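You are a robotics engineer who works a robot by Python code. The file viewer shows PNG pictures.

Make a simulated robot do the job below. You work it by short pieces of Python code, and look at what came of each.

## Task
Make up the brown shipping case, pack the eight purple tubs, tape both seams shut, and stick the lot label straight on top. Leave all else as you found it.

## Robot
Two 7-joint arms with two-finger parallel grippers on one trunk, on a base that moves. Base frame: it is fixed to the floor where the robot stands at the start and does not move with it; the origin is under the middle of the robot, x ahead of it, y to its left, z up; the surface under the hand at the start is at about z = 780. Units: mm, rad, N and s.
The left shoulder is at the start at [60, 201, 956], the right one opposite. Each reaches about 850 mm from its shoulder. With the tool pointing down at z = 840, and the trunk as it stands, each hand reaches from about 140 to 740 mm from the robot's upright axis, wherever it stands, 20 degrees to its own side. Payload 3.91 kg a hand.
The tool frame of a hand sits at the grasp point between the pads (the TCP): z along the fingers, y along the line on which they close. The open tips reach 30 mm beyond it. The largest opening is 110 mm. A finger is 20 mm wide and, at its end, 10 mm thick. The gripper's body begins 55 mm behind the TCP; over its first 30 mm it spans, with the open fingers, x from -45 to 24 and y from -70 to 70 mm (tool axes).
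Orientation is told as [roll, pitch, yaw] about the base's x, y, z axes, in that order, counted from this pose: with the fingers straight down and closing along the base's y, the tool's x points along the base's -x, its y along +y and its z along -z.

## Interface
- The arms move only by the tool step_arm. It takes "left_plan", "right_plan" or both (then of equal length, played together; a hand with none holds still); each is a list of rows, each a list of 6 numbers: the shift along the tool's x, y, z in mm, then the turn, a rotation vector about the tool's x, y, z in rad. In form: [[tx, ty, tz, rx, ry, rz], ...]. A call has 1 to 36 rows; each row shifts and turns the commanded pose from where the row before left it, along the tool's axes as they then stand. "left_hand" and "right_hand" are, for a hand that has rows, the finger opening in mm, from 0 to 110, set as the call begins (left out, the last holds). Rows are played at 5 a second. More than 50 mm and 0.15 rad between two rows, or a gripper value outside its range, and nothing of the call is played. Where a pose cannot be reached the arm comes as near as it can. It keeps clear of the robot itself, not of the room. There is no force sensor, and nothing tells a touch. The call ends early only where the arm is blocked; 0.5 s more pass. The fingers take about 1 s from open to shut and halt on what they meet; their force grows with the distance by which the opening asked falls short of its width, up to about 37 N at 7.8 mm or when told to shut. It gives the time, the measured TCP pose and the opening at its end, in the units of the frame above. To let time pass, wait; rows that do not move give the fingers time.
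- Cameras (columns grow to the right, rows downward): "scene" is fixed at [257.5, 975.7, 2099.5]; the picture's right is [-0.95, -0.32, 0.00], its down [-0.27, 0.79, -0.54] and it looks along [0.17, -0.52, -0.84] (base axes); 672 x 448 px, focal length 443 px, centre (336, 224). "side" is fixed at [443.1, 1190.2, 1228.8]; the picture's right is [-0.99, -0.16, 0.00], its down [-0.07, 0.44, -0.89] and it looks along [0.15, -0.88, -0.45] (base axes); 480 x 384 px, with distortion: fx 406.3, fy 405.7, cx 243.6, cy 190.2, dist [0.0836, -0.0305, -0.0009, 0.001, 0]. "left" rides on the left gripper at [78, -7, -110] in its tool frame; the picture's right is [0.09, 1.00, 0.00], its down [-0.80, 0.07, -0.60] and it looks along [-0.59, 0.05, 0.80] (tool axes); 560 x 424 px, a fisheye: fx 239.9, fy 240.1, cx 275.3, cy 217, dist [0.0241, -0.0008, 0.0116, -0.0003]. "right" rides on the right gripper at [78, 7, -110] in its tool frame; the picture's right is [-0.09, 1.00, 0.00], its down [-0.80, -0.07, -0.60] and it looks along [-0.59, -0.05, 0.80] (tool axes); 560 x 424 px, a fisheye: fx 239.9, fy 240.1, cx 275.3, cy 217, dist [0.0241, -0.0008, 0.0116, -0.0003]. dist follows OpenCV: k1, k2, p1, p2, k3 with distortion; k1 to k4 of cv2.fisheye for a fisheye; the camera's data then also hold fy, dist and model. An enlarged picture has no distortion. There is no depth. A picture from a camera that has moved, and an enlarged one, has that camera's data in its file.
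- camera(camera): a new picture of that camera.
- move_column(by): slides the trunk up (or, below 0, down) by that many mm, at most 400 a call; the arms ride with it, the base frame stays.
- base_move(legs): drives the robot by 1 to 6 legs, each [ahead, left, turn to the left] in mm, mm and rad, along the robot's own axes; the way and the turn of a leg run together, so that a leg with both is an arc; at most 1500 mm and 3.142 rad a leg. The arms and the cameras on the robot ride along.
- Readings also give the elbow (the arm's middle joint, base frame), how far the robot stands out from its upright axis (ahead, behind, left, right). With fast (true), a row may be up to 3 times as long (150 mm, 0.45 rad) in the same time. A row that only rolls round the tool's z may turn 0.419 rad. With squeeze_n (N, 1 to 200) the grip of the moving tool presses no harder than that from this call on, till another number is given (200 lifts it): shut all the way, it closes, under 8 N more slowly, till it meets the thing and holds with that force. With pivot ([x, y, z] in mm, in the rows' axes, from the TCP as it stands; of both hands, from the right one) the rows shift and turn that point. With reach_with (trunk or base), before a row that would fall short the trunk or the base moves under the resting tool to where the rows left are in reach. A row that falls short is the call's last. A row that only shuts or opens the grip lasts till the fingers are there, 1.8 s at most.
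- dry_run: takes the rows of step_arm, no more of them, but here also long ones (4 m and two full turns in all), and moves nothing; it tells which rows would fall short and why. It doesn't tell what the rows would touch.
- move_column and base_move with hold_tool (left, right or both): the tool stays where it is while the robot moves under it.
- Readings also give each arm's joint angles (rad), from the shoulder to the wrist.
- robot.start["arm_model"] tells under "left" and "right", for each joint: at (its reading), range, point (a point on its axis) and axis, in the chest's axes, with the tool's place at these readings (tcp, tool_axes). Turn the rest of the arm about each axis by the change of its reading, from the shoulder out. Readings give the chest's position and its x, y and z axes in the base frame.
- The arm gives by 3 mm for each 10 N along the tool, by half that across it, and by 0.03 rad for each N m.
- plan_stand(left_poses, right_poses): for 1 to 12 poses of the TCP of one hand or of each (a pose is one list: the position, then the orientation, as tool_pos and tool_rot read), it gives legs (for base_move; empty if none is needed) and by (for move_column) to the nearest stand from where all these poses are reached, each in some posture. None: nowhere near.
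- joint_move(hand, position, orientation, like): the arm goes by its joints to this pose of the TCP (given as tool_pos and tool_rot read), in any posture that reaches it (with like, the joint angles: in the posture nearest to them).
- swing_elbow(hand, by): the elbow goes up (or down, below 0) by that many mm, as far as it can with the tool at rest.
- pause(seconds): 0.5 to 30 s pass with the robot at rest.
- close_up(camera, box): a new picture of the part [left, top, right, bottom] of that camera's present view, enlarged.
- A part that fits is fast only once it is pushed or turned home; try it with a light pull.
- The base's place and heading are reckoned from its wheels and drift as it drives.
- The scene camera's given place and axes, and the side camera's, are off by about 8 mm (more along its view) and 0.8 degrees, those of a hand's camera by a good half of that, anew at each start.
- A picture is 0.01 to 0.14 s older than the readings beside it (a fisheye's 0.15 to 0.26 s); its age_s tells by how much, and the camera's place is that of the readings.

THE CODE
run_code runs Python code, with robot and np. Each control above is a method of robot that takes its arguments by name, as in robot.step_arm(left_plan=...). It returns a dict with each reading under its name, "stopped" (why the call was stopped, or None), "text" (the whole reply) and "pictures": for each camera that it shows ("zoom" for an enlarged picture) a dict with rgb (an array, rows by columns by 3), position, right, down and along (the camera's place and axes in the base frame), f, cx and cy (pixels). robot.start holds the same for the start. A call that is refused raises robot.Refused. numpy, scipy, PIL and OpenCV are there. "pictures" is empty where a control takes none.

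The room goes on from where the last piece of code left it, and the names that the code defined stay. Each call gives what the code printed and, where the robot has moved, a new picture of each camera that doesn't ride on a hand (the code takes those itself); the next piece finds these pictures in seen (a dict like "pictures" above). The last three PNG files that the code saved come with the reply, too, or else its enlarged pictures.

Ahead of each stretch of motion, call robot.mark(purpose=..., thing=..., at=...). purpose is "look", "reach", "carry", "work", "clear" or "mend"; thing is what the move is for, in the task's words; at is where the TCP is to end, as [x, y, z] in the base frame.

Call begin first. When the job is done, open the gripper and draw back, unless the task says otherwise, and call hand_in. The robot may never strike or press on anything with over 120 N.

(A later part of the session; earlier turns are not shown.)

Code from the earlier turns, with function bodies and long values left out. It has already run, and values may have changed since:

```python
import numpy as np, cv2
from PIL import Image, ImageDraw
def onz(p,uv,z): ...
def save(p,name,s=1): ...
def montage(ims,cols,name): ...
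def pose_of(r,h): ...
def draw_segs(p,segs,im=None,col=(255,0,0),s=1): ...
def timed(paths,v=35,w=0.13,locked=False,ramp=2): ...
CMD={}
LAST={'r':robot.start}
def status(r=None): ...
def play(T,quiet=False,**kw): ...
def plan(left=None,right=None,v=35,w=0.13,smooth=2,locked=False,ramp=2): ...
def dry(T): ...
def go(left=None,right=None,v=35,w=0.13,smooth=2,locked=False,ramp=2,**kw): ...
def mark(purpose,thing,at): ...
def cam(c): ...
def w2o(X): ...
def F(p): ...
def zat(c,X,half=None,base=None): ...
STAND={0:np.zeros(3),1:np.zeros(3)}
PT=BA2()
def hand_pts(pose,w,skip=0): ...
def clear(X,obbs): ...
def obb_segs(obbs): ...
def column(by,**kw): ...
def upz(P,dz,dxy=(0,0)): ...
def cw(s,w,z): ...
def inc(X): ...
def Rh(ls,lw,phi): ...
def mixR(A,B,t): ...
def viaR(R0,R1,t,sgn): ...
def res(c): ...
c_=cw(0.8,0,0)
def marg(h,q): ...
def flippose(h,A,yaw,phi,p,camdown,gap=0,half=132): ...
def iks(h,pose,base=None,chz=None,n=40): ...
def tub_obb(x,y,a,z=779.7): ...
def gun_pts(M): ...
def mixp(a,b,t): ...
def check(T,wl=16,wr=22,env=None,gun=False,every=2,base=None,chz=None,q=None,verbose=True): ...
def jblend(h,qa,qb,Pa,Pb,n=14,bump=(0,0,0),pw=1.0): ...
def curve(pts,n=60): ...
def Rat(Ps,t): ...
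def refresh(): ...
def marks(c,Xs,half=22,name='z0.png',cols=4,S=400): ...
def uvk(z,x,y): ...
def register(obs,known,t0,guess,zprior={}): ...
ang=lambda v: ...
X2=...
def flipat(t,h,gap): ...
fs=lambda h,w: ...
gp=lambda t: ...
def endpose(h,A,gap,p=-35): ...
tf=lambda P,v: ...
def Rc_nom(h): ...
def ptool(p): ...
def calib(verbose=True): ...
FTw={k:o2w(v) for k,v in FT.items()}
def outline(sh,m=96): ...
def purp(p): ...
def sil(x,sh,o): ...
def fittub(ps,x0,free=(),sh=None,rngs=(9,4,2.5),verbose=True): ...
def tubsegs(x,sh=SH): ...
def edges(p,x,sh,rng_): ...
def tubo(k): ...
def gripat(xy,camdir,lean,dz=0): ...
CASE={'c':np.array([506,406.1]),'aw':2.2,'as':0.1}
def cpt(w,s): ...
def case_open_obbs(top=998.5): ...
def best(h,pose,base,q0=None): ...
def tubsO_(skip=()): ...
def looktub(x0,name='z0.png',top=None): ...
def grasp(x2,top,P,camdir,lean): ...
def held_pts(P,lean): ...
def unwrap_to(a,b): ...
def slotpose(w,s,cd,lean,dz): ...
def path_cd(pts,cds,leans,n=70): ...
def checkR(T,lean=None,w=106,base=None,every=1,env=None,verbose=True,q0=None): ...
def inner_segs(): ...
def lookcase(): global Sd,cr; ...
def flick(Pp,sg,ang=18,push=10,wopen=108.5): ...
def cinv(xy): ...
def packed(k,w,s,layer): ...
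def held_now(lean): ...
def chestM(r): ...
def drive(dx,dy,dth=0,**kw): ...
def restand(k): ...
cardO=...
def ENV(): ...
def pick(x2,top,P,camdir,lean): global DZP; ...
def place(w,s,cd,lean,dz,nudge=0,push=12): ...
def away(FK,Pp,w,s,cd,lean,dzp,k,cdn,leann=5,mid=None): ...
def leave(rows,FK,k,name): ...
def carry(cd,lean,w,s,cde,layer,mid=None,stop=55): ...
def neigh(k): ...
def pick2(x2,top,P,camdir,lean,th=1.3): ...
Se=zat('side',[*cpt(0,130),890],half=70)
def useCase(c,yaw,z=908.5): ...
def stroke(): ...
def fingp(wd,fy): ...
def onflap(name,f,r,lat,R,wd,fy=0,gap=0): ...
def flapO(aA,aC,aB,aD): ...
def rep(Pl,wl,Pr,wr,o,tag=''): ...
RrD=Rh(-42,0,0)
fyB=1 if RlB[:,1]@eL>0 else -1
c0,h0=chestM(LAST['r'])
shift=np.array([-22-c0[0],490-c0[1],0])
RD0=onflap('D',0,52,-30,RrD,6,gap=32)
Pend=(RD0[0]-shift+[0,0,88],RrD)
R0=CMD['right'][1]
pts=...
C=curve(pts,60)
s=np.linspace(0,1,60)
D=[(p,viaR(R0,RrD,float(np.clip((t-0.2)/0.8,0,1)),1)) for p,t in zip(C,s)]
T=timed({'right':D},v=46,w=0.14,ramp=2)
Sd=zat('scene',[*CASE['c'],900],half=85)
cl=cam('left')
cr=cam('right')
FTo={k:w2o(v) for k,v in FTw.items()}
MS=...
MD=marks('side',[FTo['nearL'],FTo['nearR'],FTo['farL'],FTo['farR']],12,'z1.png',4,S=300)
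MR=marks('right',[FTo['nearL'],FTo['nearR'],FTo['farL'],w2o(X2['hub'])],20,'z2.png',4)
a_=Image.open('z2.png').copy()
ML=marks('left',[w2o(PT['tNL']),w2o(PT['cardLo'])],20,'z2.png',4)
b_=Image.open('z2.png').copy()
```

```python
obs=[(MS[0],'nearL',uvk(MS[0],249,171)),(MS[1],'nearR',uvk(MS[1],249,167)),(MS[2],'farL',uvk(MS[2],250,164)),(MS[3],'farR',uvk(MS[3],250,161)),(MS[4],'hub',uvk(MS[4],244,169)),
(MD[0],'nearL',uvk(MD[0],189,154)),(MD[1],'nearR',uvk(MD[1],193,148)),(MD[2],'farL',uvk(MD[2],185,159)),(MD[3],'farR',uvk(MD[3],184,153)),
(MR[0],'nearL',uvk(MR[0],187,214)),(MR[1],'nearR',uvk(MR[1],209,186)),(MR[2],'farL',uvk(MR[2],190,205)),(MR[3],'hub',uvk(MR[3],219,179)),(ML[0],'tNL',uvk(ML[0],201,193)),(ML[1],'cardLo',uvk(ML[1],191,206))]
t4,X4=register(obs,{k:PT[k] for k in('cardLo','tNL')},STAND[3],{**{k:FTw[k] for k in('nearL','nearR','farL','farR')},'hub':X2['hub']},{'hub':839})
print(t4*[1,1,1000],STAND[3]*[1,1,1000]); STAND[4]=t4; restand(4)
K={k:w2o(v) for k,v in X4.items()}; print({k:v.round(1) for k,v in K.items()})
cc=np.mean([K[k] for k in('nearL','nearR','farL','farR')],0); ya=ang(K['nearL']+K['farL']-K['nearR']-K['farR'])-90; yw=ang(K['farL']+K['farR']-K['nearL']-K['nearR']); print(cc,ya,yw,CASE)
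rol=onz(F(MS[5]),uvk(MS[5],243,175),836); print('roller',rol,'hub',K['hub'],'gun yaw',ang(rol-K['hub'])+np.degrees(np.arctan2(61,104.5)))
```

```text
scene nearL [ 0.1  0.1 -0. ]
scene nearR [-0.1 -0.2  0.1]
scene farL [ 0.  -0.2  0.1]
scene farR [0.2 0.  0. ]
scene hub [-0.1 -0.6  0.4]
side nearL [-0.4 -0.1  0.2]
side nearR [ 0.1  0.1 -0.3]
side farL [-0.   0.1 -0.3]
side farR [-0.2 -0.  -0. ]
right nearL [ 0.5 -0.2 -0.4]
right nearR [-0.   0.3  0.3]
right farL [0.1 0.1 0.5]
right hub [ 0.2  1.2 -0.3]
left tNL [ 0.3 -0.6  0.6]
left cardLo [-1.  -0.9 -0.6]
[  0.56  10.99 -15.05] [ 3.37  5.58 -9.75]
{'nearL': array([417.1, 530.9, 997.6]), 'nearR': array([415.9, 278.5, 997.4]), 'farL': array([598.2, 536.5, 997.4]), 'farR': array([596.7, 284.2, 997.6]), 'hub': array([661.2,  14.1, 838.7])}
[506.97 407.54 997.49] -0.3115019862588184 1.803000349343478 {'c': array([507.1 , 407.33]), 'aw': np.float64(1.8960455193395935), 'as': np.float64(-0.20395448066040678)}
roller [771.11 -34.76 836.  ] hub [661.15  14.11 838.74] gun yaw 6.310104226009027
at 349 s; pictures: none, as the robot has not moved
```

```python
useCase(cc,-0.3,907.5); ZT=3.85
RrD=Rh(-42,0,0); RlB=Rh(0,-10,180); RrC=Rh(-30,-22,50); RlA=Rh(38,0,90)
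BASE=[-22.9,488.3,-0.018]; CHZ=1142
LB0=onflap('B',0,69,42,RlB,110,fyB,gap=16); Lhi=upz(LB0,87); print(Lhi[0])
T=plan(left=[(np.array([400,760,1095.]),mixR(CMD['left'][1],RlB,0.55)),Lhi],v=46,w=0.14)
O=check(T,wl=110,wr=6,env=list(flapO(0,0,0,0).values())+cardO,base=BASE,chz=CHZ,every=2); r=dry(T)
if 'every row' in r['text']:
    mark('reach','left short flap',LB0[0]); play(T,left_hand=110)
    cl=cam('left'); draw_segs(F(cl),obb_segs(flapO(0,0,0,0).values()),s=1.6).save('z1.png')
```

```text
[ 544.25  501.2  1089.19]
0 L env 427 R env 73 arms 279 hands 733 armenv 367 140 l [ 1.8   0.38  0.97  1.68 -0.23  1.35 -2.39]
2 L env 353 R env 73 arms 279 hands 657 armenv 367 140 l [ 1.67  0.31  1.04  1.79 -0.26  1.25 -2.39]
4 L env 270 R env 73 arms 279 hands 571 armenv 336 140 l [ 1.43  0.31  1.11  1.84 -0.36  1.19 -2.29]
6 L env 195 R env 73 arms 279 hands 487 armenv 268 140 l [ 1.09  0.41  1.11  1.82 -0.55  1.2  -2.16]
8 L env 126 R env 73 arms 279 hands 402 armenv 205 140 l [ 0.73  0.56  1.05  1.74 -0.75  1.24 -2.05]
10 L env 77 R env 73 arms 279 hands 317 armenv 157 140 l [ 0.41  0.73  0.97  1.6  -0.91  1.3  -2.02]
12 L env 85 R env 73 arms 279 hands 239 armenv 135 140 l [ 0.14  0.9   0.9   1.39 -1.05  1.36 -2.11]
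14 L env 69 R env 73 arms 267 hands 203 armenv 137 140 l [ 0.01  0.99  0.86  1.25 -1.11  1.39 -2.2 ]
15 rows; every row is in reach
left pos [ 546.3  499.7 1090.2] err [ 2.1 -1.5  1. ] rot err [ 0. -0.  0.] w 110.0 q [ 0.01  0.99  0.87  1.25 -1.12  1.4  -2.19] elbow [ 323.  752. 1315.]
right pos [ 477.8  207.1 1066.7] err [-2.   1.7 -0.2] rot err [ 0.   -0.01 -0.  ] w 5.9 q [ 0.84  0.75  0.8   1.4  -0.14  1.26 -0.15] elbow [ 178.   38. 1316.]
t 353.4 base [-24.5, 489.5, -0.017] chest [-23.1, 486.4, 1142.9]
at 353 s; pictures: scene, side, z1.png
```

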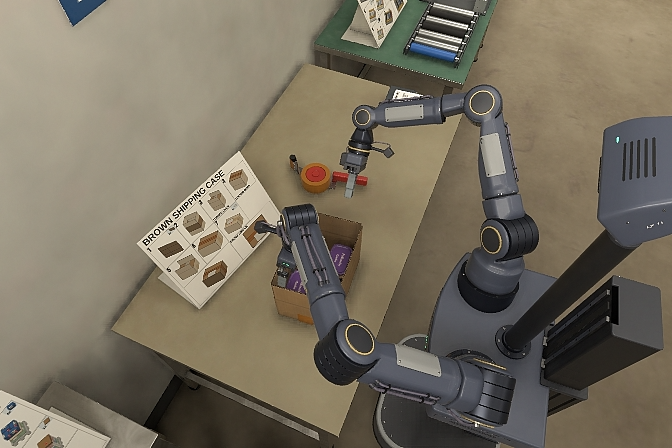

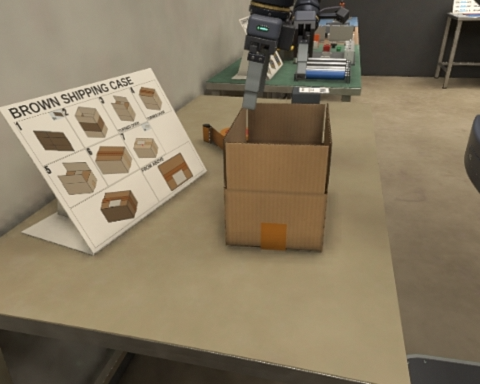

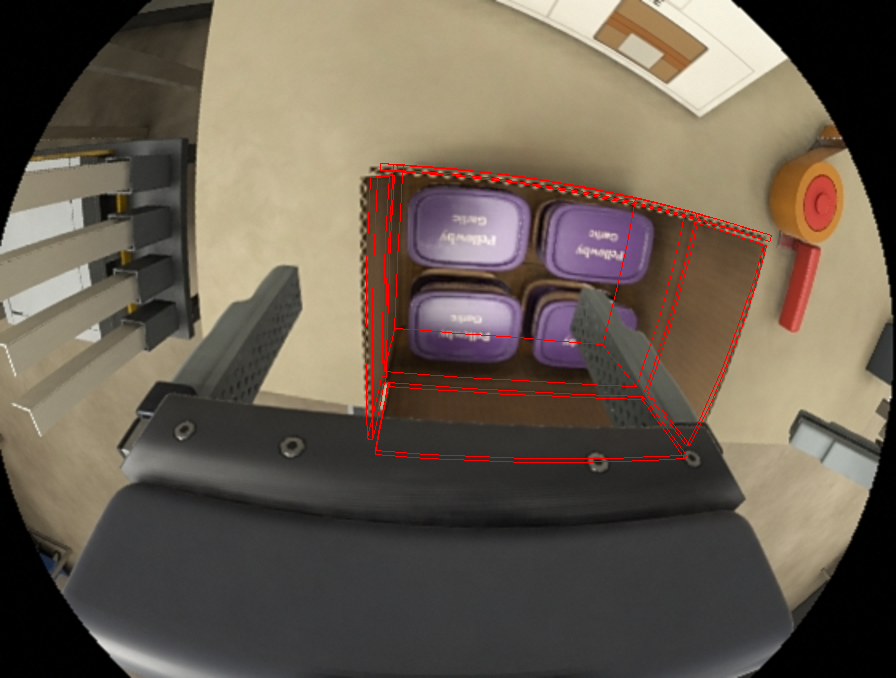

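```python
z0=LAST['r']['chest position'][2]; E={h:pose_of(LAST['r'],h)[0]-CMD[h][0] for h in CMD}
column(-87); CHZ=LAST['r']['chest position'][2]
fr=[(0,20),(0,8),(3,0),(14,0),(28,0),(42,0),(56,0),(69,0),(80,0),(88,0),(92,0),(92,0),(92,0),(92,0)]
fl=[(0,16),(0,14),(0,9),(0,3),(5,0),(15,0),(27,0),(39,0),(51,0),(63,0),(74,0),(83,0),(89,0),(92,0)]
T={'right':[onflap('D',f,52,-30,RrD,6,gap=g) for f,g in fr],'left':[onflap('B',f,69,42,RlB,110,fyB,gap=g) for f,g in fl]}
O=check(T,wl=110,wr=6,env=[flapO(0,0,0,0)[k] for k in('An','Cn','body')],base=BASE,chz=CHZ,every=3)
mark('work','short flaps, fold in',T['left'][-1][0])
play(T)
def showflaps(o,hc='left'):
    global Sd,Se,c_
    Sd=zat('scene',cw(0,0,20),half=90); Se=zat('side',cw(0,0,10),half=85); sg=obb_segs([o[k] for k in('An','Cn','Bn','Dn')]); c_=cam(hc)
    draw_segs(F(Sd),sg,s=1.5).save('z0.png'); draw_segs(F(Se),sg,s=2).save('z1.png'); draw_segs(F(c_),sg,s=1.6).save('z2.png')
showflaps(flapO(0,0,92,92))
```

```text
left pos [ 546.   499.3 1002.9] err [ 1.8 -1.9  0.7] rot err [ 0. -0.  0.] w 110.0 q [ 0.02  1.    0.9   1.25 -1.14  1.41 -2.19] elbow [ 322.  754. 1224.]
right pos [478.1 206.1 980.1] err [-1.7  0.7  0.2] rot err [ 0.   -0.01 -0.  ] w 5.9 q [ 0.84  0.74  0.8   1.4  -0.14  1.26 -0.14] elbow [ 179.   38. 1233.]
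t 355.0 base [-24.5, 489.5, -0.017] chest [-21.9, 486.8, 1055.6]
[-500.0, 90.0]
0 L env 39 R env 57 arms 248 hands 185 armenv 63 88 r [ 0.82  0.74  0.8   1.43 -0.14  1.22 -0.11] l [ 0.03  1.    0.89  1.26 -1.13  1.4  -2.19]
3 L env 39 R env 50 arms 201 hands 139 armenv 63 60 r [ 0.76  0.73  0.79  1.49 -0.13  1.14 -0.06] l [-0.01  1.01  0.86  1.23 -1.12  1.4  -2.18]
6 L env 39 R env 39 arms 134 hands 78 armenv 61 30 r [ 0.69  0.76  0.76  1.55 -0.14  1.03 -0.01] l [-0.11  1.06  0.83  1.16 -1.11  1.4  -2.16]
9 L env 39 R env 27 arms 89 hands 32 armenv 42 21 r [ 0.67  0.8   0.74  1.57 -0.15  0.97 -0.02] l [-0.18  1.14  0.78  1.1  -1.13  1.37 -2.12]
12 L env 27 R env 25 arms 72 hands 20 armenv 27 20 r [ 0.67  0.8   0.73  1.58 -0.15  0.96 -0.02] l [-0.19  1.19  0.74  1.11 -1.14  1.31 -2.1 ]
13 L env 24 R env 25 arms 71 hands 19 armenv 26 20 r [ 0.67  0.8   0.73  1.58 -0.14  0.96 -0.02] l [-0.19  1.19  0.73  1.11 -1.14  1.3  -2.09]
left pos [548.5 406.2 937.8] err [ 4.7 -1.   1.3] rot err [ 0.01 -0.   -0.  ] w 110.0 q [-0.18  1.22  0.81  1.09 -1.2   1.35 -2.09] elbow [ 351.  671. 1186.]
right pos [475.1 311.5 938.3] err [-1.4  0.5  1.3] rot err [ 0.   -0.01  0.  ] w 5.9 q [ 0.68  0.79  0.75  1.59 -0.16  0.96 -0.01] elbow [ 217.   59. 1225.]
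t 358.2 base [-24.5, 489.5, -0.017] chest [-22.7, 486.1, 1053.9]
at 358 s; pictures: scene, side, z0.png, z1.png, z2.png
```

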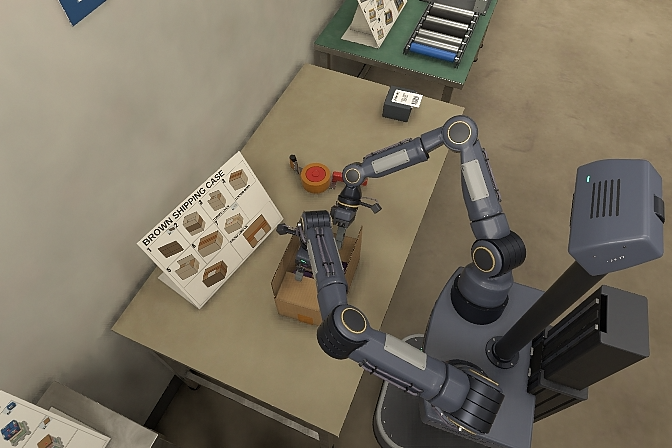

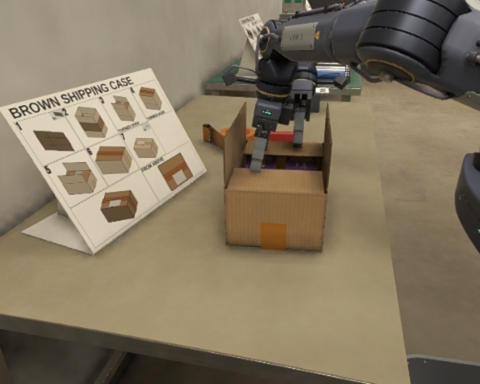

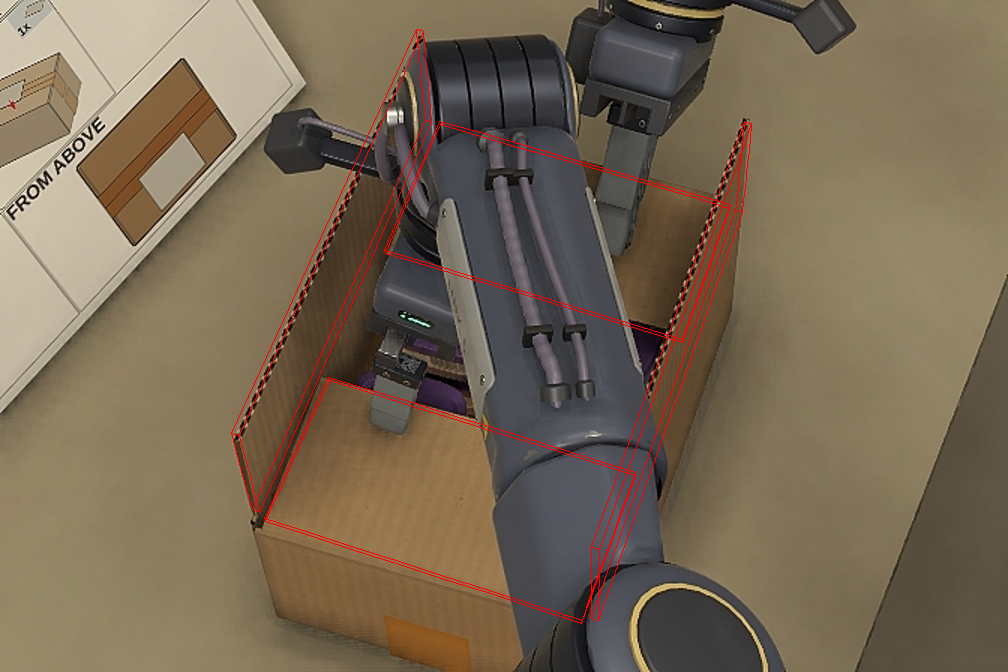

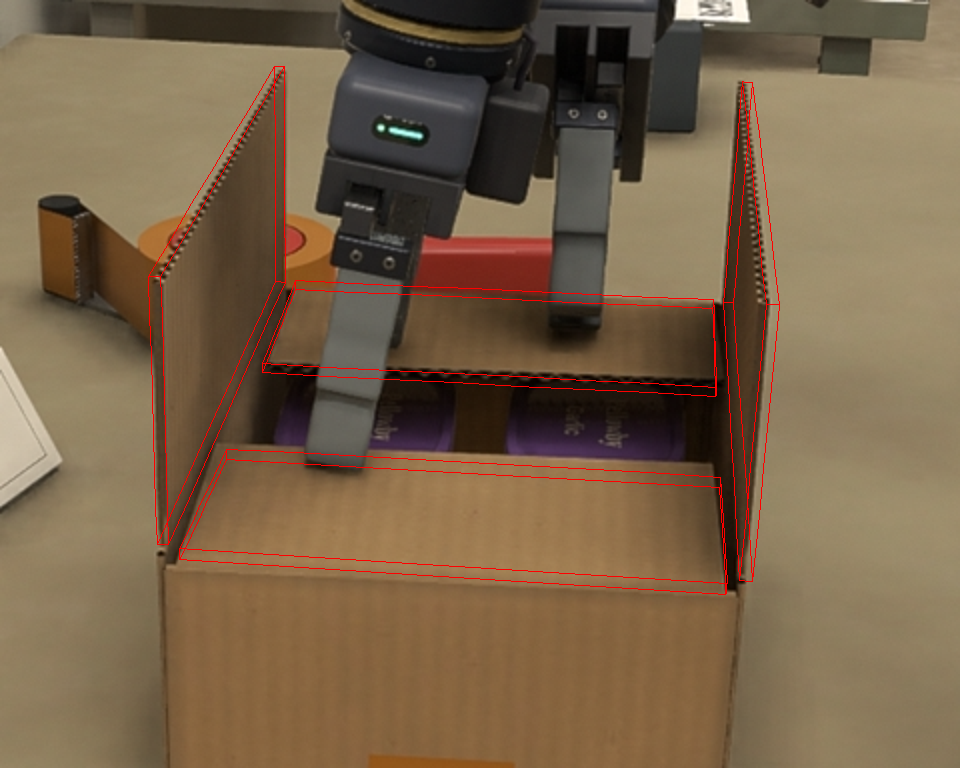

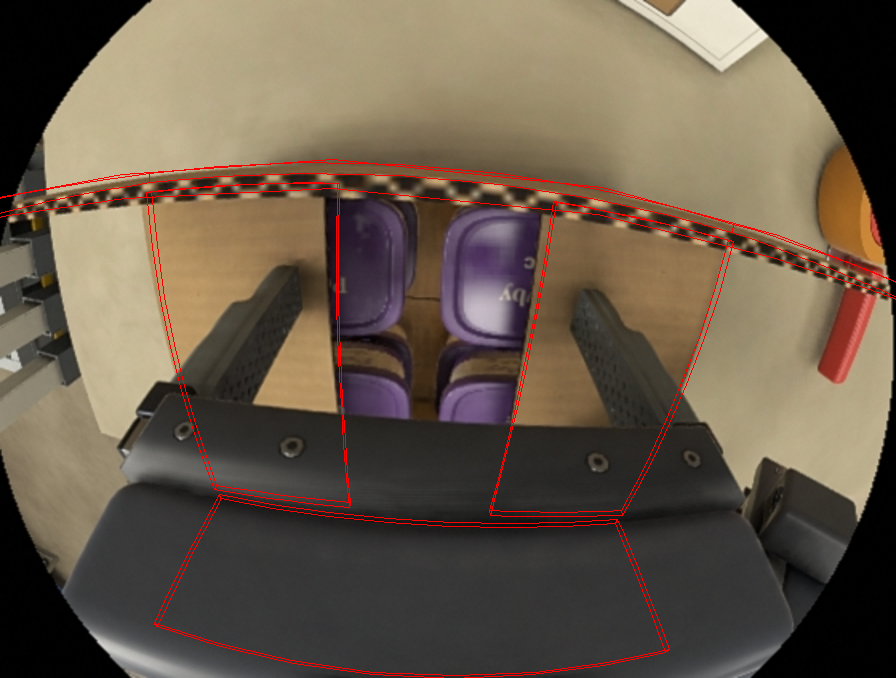

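```python
import inspect,types
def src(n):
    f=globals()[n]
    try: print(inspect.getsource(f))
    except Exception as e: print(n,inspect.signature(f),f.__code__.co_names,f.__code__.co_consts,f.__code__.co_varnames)
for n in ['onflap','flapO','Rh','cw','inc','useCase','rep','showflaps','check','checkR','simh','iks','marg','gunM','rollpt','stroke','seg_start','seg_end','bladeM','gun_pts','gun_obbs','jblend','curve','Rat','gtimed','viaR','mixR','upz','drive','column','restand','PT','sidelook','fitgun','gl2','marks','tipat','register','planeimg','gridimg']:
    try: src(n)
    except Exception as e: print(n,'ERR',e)
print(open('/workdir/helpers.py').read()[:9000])
```

```text
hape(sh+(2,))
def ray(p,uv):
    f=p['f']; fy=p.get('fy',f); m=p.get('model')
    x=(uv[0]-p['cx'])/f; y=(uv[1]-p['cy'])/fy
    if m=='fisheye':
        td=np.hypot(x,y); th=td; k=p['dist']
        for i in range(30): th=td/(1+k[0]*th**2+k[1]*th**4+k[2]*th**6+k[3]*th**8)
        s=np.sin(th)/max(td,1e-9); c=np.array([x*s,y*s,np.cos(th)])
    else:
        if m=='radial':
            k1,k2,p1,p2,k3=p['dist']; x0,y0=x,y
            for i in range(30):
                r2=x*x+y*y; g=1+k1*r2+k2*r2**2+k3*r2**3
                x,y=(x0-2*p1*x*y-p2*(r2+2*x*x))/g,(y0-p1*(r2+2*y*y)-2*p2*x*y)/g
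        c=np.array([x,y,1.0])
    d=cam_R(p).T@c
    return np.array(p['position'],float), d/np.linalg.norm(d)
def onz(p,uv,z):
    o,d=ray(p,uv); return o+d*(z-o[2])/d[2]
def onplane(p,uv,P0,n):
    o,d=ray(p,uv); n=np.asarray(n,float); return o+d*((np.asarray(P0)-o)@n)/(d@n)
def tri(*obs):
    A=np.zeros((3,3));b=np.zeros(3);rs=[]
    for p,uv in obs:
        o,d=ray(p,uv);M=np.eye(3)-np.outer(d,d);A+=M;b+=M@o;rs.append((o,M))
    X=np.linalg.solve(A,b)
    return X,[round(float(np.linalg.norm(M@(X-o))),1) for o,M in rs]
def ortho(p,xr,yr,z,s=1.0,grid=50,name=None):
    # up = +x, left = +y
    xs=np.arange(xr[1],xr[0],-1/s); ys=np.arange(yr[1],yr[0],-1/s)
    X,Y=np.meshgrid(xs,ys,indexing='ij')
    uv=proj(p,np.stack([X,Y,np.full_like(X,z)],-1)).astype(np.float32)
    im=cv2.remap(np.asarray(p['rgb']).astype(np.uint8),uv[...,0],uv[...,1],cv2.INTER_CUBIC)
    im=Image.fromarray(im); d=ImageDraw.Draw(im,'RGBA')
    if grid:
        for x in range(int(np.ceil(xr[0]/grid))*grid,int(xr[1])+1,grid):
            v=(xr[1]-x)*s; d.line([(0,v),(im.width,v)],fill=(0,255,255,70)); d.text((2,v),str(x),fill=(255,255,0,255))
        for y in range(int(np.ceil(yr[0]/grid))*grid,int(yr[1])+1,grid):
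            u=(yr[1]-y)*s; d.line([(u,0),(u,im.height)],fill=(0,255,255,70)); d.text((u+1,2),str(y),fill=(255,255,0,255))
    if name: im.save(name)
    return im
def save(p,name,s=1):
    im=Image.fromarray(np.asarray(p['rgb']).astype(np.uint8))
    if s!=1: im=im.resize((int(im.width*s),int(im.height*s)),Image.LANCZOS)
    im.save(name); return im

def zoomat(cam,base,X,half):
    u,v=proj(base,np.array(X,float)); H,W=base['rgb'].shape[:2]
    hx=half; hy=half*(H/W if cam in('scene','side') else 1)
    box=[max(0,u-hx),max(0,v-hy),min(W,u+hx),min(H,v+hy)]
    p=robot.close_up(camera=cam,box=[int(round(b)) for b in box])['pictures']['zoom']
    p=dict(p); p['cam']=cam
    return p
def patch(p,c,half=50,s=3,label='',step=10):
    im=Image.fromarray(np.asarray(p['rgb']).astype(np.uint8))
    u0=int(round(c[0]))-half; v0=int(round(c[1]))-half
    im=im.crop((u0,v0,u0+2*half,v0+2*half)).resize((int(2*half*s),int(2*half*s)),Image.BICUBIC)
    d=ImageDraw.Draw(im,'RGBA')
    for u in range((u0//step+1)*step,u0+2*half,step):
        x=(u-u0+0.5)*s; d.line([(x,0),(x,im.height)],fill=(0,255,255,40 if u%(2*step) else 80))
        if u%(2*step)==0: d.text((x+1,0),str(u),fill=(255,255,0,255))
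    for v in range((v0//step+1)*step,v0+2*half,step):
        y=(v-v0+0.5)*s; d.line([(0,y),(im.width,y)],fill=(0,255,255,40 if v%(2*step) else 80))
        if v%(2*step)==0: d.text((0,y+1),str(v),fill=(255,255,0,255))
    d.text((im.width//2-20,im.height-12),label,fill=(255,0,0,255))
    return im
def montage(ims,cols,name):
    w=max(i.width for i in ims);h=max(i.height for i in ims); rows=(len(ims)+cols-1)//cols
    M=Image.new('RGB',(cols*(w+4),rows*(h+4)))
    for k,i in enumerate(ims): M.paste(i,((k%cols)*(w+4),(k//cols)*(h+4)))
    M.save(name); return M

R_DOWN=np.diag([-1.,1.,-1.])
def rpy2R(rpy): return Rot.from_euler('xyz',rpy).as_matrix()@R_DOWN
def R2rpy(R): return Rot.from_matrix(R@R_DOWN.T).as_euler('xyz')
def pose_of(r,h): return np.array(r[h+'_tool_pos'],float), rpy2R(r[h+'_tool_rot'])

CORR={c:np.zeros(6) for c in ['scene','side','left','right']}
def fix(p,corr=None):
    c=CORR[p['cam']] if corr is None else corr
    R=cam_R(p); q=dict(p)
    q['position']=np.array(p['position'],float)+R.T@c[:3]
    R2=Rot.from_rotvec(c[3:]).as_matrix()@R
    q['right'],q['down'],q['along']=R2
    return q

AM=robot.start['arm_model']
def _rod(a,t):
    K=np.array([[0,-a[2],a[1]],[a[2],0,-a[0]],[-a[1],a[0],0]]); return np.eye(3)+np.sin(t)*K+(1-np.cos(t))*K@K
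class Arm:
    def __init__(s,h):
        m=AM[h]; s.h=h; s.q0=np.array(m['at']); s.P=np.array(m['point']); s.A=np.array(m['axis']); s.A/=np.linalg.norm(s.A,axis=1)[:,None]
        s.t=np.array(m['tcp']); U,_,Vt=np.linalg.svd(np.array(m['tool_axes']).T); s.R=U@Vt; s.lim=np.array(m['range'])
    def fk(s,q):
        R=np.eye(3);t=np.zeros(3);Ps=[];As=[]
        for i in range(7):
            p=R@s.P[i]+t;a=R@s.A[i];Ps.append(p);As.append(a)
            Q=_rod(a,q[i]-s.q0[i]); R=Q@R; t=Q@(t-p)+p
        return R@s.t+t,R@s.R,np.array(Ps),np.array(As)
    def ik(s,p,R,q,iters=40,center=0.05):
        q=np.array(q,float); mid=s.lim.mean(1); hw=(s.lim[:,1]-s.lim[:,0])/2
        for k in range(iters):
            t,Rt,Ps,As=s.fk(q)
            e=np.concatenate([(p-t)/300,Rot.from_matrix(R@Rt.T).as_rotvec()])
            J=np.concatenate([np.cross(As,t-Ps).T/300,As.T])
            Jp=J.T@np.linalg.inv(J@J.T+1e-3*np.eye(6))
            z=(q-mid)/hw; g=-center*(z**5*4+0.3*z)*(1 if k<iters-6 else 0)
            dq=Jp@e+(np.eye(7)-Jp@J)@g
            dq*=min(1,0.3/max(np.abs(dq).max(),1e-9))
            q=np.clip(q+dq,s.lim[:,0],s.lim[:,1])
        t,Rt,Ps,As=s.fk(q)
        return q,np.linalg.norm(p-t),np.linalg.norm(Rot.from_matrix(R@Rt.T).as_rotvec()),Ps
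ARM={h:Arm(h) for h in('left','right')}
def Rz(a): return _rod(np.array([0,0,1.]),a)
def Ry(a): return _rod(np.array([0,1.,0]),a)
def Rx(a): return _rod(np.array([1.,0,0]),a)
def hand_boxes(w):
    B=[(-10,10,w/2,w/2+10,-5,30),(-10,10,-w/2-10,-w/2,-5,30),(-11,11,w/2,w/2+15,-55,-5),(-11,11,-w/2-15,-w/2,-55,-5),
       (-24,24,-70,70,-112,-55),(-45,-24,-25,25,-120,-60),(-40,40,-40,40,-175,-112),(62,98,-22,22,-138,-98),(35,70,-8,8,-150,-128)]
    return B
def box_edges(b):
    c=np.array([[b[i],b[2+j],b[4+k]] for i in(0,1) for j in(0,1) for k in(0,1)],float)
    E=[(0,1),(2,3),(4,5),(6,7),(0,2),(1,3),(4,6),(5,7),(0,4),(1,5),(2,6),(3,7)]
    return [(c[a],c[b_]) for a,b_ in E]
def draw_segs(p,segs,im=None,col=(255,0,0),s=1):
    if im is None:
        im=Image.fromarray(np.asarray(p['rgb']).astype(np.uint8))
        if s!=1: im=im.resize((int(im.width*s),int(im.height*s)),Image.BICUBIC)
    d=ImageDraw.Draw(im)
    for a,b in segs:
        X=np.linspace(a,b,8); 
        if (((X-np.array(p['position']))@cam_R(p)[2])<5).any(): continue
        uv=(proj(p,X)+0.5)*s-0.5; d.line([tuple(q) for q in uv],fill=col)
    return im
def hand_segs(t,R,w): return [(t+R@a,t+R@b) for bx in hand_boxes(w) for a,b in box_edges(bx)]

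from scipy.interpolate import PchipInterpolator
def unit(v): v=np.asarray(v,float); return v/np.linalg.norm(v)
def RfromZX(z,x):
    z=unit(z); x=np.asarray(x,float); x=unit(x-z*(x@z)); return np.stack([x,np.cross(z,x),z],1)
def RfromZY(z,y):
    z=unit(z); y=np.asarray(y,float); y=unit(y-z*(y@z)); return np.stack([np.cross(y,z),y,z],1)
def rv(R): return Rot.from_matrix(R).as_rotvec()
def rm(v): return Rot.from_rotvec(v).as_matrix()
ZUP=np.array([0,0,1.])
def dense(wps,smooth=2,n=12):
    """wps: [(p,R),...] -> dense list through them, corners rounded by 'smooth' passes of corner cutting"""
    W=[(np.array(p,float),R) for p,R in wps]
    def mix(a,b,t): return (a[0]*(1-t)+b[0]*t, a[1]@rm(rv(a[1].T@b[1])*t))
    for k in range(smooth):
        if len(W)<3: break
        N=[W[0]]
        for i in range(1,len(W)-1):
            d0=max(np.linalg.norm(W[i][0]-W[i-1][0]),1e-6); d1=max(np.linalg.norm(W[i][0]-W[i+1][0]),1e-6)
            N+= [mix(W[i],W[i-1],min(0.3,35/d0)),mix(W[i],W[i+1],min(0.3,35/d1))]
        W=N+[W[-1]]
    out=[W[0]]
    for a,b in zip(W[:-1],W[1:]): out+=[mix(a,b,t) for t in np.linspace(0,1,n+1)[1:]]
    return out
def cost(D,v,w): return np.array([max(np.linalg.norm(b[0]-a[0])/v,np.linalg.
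at 358 s; pictures: none, as the robot has not moved
```

```python
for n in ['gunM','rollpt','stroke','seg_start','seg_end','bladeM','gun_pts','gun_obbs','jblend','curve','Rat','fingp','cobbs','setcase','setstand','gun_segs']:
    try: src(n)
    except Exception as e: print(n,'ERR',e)
o=flapO(0,0,92,92); showflaps(o); status()
```

```text
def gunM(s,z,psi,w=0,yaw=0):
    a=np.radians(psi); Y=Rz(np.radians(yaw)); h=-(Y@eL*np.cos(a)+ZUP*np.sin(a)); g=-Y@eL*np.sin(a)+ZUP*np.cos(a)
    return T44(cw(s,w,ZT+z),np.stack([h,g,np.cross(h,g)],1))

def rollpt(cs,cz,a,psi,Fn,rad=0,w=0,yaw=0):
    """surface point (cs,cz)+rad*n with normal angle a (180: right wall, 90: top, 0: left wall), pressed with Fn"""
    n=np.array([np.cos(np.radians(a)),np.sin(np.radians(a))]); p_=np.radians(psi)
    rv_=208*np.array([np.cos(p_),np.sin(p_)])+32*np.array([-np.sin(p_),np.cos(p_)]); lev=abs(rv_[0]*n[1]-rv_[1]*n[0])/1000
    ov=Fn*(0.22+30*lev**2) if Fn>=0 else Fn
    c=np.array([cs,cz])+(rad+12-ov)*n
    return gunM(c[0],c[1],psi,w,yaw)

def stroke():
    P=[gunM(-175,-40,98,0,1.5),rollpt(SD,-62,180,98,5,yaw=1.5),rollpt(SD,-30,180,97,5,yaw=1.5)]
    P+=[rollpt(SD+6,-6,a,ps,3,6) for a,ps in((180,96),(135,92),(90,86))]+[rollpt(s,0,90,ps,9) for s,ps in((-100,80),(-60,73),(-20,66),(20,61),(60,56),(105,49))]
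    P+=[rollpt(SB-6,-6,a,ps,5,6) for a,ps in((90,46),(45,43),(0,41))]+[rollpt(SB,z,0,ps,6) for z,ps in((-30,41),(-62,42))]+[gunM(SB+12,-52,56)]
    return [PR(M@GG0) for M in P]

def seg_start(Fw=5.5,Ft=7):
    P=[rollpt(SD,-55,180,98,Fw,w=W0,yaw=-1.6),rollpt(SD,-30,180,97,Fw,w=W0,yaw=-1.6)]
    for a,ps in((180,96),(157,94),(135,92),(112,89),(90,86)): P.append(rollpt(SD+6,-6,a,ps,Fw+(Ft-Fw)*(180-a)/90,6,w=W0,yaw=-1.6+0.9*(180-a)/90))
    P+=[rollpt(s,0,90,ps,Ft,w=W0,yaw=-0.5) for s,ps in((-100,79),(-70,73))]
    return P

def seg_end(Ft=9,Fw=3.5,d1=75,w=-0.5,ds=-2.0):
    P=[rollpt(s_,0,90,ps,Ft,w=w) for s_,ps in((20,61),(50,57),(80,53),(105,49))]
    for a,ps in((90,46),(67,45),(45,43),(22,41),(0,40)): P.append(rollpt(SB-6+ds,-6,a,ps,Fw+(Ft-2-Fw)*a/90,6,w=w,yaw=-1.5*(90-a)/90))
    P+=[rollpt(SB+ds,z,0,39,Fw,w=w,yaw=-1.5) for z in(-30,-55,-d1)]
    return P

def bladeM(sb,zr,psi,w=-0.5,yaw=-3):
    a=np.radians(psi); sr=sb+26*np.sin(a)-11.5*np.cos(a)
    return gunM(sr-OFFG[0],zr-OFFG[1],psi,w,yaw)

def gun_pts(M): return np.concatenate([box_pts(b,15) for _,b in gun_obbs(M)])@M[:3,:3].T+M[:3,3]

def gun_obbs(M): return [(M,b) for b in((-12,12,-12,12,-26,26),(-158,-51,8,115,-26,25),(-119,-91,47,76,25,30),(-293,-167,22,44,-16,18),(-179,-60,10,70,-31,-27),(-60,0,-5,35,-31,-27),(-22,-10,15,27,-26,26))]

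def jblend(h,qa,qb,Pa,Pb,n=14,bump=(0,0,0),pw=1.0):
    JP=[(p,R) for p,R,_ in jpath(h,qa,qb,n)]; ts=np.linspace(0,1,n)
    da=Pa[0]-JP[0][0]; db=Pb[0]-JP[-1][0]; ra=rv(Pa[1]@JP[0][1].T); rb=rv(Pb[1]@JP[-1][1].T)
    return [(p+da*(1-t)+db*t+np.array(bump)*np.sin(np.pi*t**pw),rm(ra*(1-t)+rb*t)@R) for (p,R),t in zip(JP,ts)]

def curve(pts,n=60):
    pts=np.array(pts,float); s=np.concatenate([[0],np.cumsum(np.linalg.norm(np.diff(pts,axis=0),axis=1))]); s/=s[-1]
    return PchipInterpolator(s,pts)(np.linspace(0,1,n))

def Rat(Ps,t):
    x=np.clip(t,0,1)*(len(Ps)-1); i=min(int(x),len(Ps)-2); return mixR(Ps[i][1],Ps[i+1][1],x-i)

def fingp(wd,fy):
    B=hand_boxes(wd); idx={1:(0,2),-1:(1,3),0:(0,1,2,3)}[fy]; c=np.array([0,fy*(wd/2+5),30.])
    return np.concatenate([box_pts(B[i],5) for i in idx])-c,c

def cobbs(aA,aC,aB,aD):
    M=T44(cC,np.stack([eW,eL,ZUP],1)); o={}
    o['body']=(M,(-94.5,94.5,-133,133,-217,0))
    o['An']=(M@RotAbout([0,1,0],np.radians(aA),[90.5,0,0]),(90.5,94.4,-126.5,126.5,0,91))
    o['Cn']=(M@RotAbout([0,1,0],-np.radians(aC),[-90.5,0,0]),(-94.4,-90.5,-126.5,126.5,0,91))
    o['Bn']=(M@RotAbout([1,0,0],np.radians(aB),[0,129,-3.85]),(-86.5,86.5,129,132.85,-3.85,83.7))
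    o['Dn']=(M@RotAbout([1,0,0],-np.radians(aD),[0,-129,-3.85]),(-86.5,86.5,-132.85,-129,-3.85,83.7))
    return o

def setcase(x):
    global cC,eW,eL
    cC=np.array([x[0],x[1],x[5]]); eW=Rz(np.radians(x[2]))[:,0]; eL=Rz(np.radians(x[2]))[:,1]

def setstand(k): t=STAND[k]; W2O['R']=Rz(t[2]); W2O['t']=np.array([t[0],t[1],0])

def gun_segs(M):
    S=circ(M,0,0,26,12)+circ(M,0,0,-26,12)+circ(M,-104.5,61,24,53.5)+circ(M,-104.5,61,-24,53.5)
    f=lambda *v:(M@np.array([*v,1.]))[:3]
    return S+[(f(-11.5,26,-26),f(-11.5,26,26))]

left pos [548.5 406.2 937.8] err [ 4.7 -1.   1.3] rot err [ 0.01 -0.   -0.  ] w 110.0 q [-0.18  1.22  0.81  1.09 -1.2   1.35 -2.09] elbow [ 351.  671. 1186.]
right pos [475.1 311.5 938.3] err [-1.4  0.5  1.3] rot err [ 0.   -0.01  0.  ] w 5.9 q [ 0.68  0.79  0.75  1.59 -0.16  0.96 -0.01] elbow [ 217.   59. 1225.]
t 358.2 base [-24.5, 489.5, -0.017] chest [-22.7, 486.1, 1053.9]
at 358 s; pictures: z0.png, z1.png, z2.png
```

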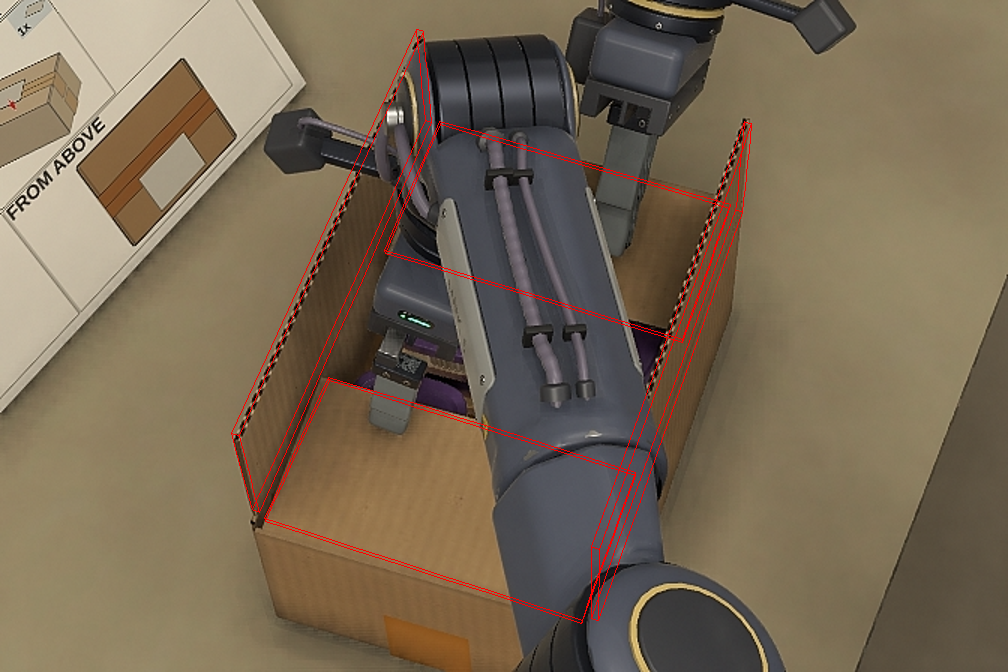

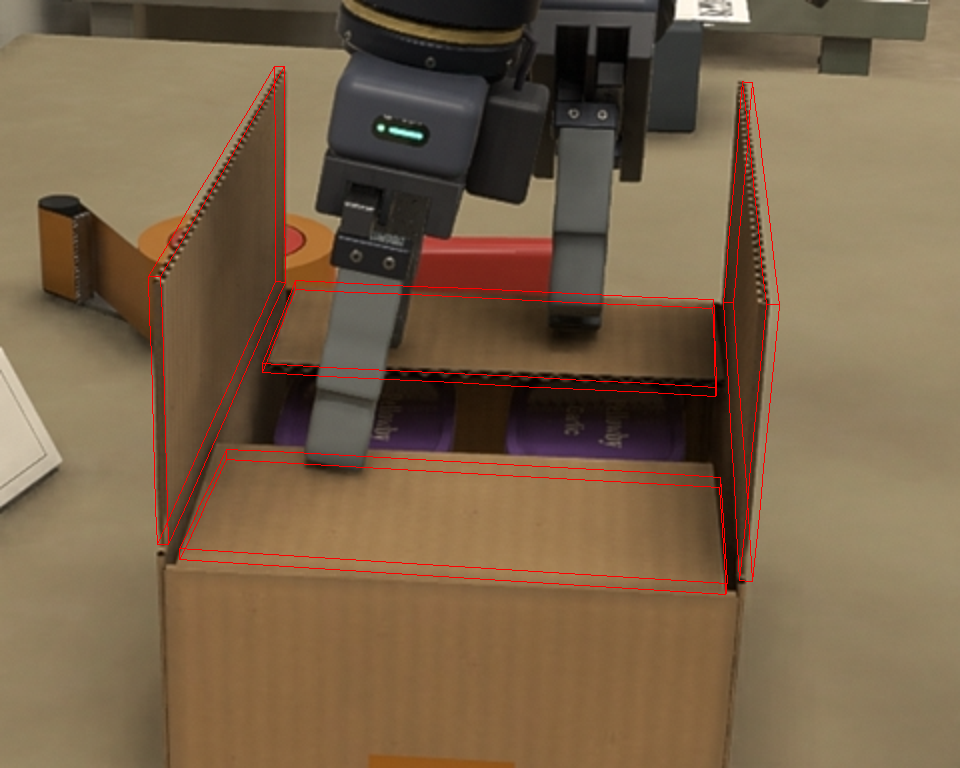

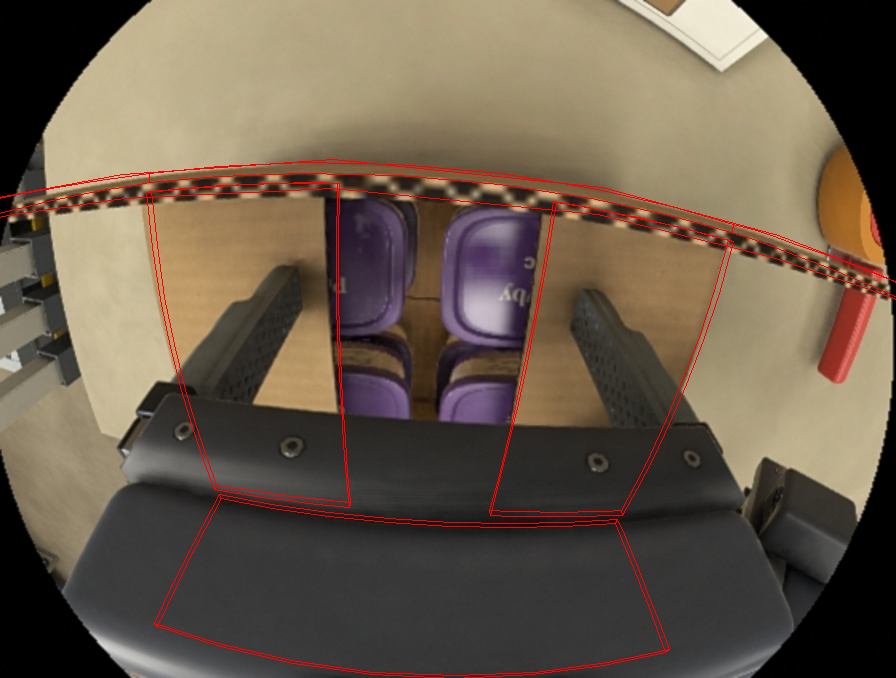

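```python
print(np.round(RrD,2),np.round(RrC,2)); 
P0=CMD['right']; Pc0=onflap('C',0,68,-82,RrC,6,gap=12)
tip=lambda P:inc(P[0]+P[1]@[0,0,30])
print(tip(P0).round(),tip(Pc0).round())
def tp(s_,w_,z_,R): return (cw(s_,w_,z_)-R@[0,0,30],R)
WP=[tp(-88,-33,45,mixR(RrD,RrC,0.15)),tp(-92,-50,112,mixR(RrD,RrC,0.5)),tp(-90,-112,116,mixR(RrD,RrC,0.9)),Pc0]
T1=plan(right=WP,v=30,smooth=2)
o=flapO(0,0,92,92)
for P_ in T1['right']:
    print(tip(P_).round(),end=' '); rep(CMD['left'],110,P_,6,o)
O_=check(T1,110,6,env=[v for v in o.values()],every=3)
for f in (0,15,30,45,60,75,90):
    P_=onflap('C',f,66,-82,RrC,6); print(f,tip(P_).round(),end=' '); rep(CMD['left'],110,P_,6,flapO(0,f,92,92))
    print('   flap C to left hand',round(clear(hand_pts(CMD['left'],110),[flapO(0,f,92,92)['Cn']])))
```

```text
[[-1.    0.    0.  ]
 [ 0.01  0.74  0.67]
 [ 0.    0.67 -0.74]] [[-0.67  0.67  0.33]
 [ 0.73  0.49  0.47]
 [ 0.15  0.56 -0.82]]
[-77. -30.   7.] [ -82. -122.   68.]
[-79. -31.  16.]  L {'body': 24, 'An': 39, 'Cn': 70, 'Bn': 0, 'Dn': 0} R {'body': 33, 'An': 77, 'Cn': 35, 'Bn': 114, 'Dn': 9} hands 22
[-84. -33.  34.]  L {'body': 24, 'An': 39, 'Cn': 70, 'Bn': 0, 'Dn': 0} R {'body': 51, 'An': 84, 'Cn': 33, 'Bn': 124, 'Dn': 26} hands 28
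[-88. -37.  61.]  L {'body': 24, 'An': 39, 'Cn': 70, 'Bn': 0, 'Dn': 0} R {'body': 78, 'An': 102, 'Cn': 35, 'Bn': 139, 'Dn': 53} hands 32
[-90. -44.  86.]  L {'body': 24, 'An': 39, 'Cn': 70, 'Bn': 0, 'Dn': 0} R {'body': 103, 'An': 122, 'Cn': 28, 'Bn': 155, 'Dn': 78} hands 35
[-91. -58. 104.]  L {'body': 24, 'An': 39, 'Cn': 70, 'Bn': 0, 'Dn': 0} R {'body': 120, 'An': 136, 'Cn': 20, 'Bn': 166, 'Dn': 95} hands 44
[-91. -75. 113.]  L {'body': 24, 'An': 39, 'Cn': 70, 'Bn': 0, 'Dn': 0} R {'body': 130, 'An': 154, 'Cn': 16, 'Bn': 173, 'Dn': 105} hands 59
[-90. -97. 112.]  L {'body': 24, 'An': 39, 'Cn': 70, 'Bn': 0, 'Dn': 0} R {'body': 129, 'An': 175, 'Cn': 12, 'Bn': 171, 'Dn': 104} hands 75
[ -86. -115.   95.]  L {'body': 24, 'An': 39, 'Cn': 70, 'Bn': 0, 'Dn': 0} R {'body': 114, 'An': 190, 'Cn': 11, 'Bn': 158, 'Dn': 92} hands 86
[ -84. -120.   77.]  L {'body': 24, 'An': 39, 'Cn': 70, 'Bn': 0, 'Dn': 0} R {'body': 98, 'An': 195, 'Cn': 10, 'Bn': 146, 'Dn': 78} hands 90
[ -82. -122.   68.]  L {'body': 24, 'An': 39, 'Cn': 70, 'Bn': 0, 'Dn': 0} R {'body': 90, 'An': 197, 'Cn': 12, 'Bn': 140, 'Dn': 71} hands 92
0 L env -0 R env 9 arms 74 hands 22 armenv 26 20 r [ 0.68  0.78  0.74  1.58 -0.14  0.97  0.01]
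3 L env -0 R env 28 arms 87 hands 35 armenv 26 48 r [ 0.71  0.52  0.76  1.69 -0.01  0.93  0.25]
6 L env -0 R env 12 arms 105 hands 75 armenv 26 73 r [0.77 0.19 0.75 1.97 0.16 0.76 0.5 ]
9 L env -0 R env 12 arms 126 hands 92 armenv 26 49 r [0.74 0.17 0.71 2.16 0.15 0.53 0.64]
0 [ -82. -110.   66.]  L {'body': 24, 'An': 39, 'Cn': 70, 'Bn': 0, 'Dn': 0} R {'body': 85, 'An': 185, 'Cn': 0, 'Bn': 136, 'Dn': 64} hands 84
   flap C to left hand 70
15 [-82. -90.  68.]  L {'body': 24, 'An': 39, 'Cn': 47, 'Bn': 0, 'Dn': 0} R {'body': 85, 'An': 165, 'Cn': 0, 'Bn': 136, 'Dn': 61} hands 68
   flap C to left hand 47
30 [-82. -70.  64.]  L {'body': 24, 'An': 39, 'Cn': 27, 'Bn': 0, 'Dn': 0} R {'body': 82, 'An': 145, 'Cn': 0, 'Bn': 133, 'Dn': 57} hands 55
   flap C to left hand 27
45 [-82. -51.  54.]  L {'body': 24, 'An': 39, 'Cn': 17, 'Bn': 0, 'Dn': 0} R {'body': 71, 'An': 127, 'Cn': 0, 'Bn': 128, 'Dn': 47} hands 46
   flap C to left hand 17
60 [-82. -39.  42.]  L {'body': 24, 'An': 39, 'Cn': 32, 'Bn': 0, 'Dn': 0} R {'body': 59, 'An': 113, 'Cn': 0, 'Bn': 122, 'Dn': 34} hands 33
   flap C to left hand 32
75 [-82. -30.  28.]  L {'body': 24, 'An': 39, 'Cn': 29, 'Bn': 0, 'Dn': 0} R {'body': 46, 'An': 99, 'Cn': 0, 'Bn': 117, 'Dn': 21} hands 24
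   flap C to left hand 29
90 [-82. -24.  13.]  L {'body': 24, 'An': 39, 'Cn': 30, 'Bn': 0, 'Dn': 0} R {'body': 30, 'An': 90, 'Cn': 0, 'Bn': 112, 'Dn': 5} hands 22
   flap C to left hand 30
at 358 s; pictures: none, as the robot has not moved
```

```python
WP=[tp(-88,-33,45,mixR(RrD,RrC,0.15)),tp(-92,-50,115,mixR(RrD,RrC,0.5)),tp(-90,-116,120,mixR(RrD,RrC,0.9)),Pc0]
mark('reach','near top flap of the case',Pc0[0])
go(right=WP,v=32,smooth=2)
Pf=[onflap('C',f,66,-82,RrC,6) for f in range(0,91,10)]
mark('work','near top flap of the case',Pf[-1][0])
go(right=Pf,v=14,smooth=1)
o=flapO(0,90,92,92); showflaps(o,'right')
```

```text
left pos [548.4 406.2 938.2] err [ 4.6 -1.   1.7] rot err [ 0. -0.  0.] w 110.0 q [-0.17  1.22  0.81  1.09 -1.2   1.35 -2.09] elbow [ 348.  671. 1183.]
right pos [ 372.1  314.6 1001.1] err [-2.8  2.5  1.1] rot err [ 0.01 -0.01  0.  ] w 5.9 q [0.77 0.15 0.75 2.18 0.18 0.52 0.61] elbow [  66.  136. 1357.]
t 360.7 base [-24.5, 489.5, -0.017] chest [-23.2, 486.5, 1054.4]
left pos [547.5 405.1 938.5] err [ 3.7 -2.1  2. ] rot err [ 0. -0.  0.] w 110.0 q [-0.17  1.22  0.81  1.09 -1.2   1.34 -2.09] elbow [ 348.  671. 1183.]
right pos [468.3 313.2 943.4] err [-3.8  1.6 -1.2] rot err [ 0.01  0.   -0.  ] w 5.9 q [ 0.54  0.54  0.55  1.9  -0.15  0.45  0.83] elbow [ 179.  102. 1298.]
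t 363.4 base [-24.5, 489.5, -0.017] chest [-24.2, 486.7, 1055.8]
at 363 s; pictures: scene, side, z0.png, z1.png, z2.png
```

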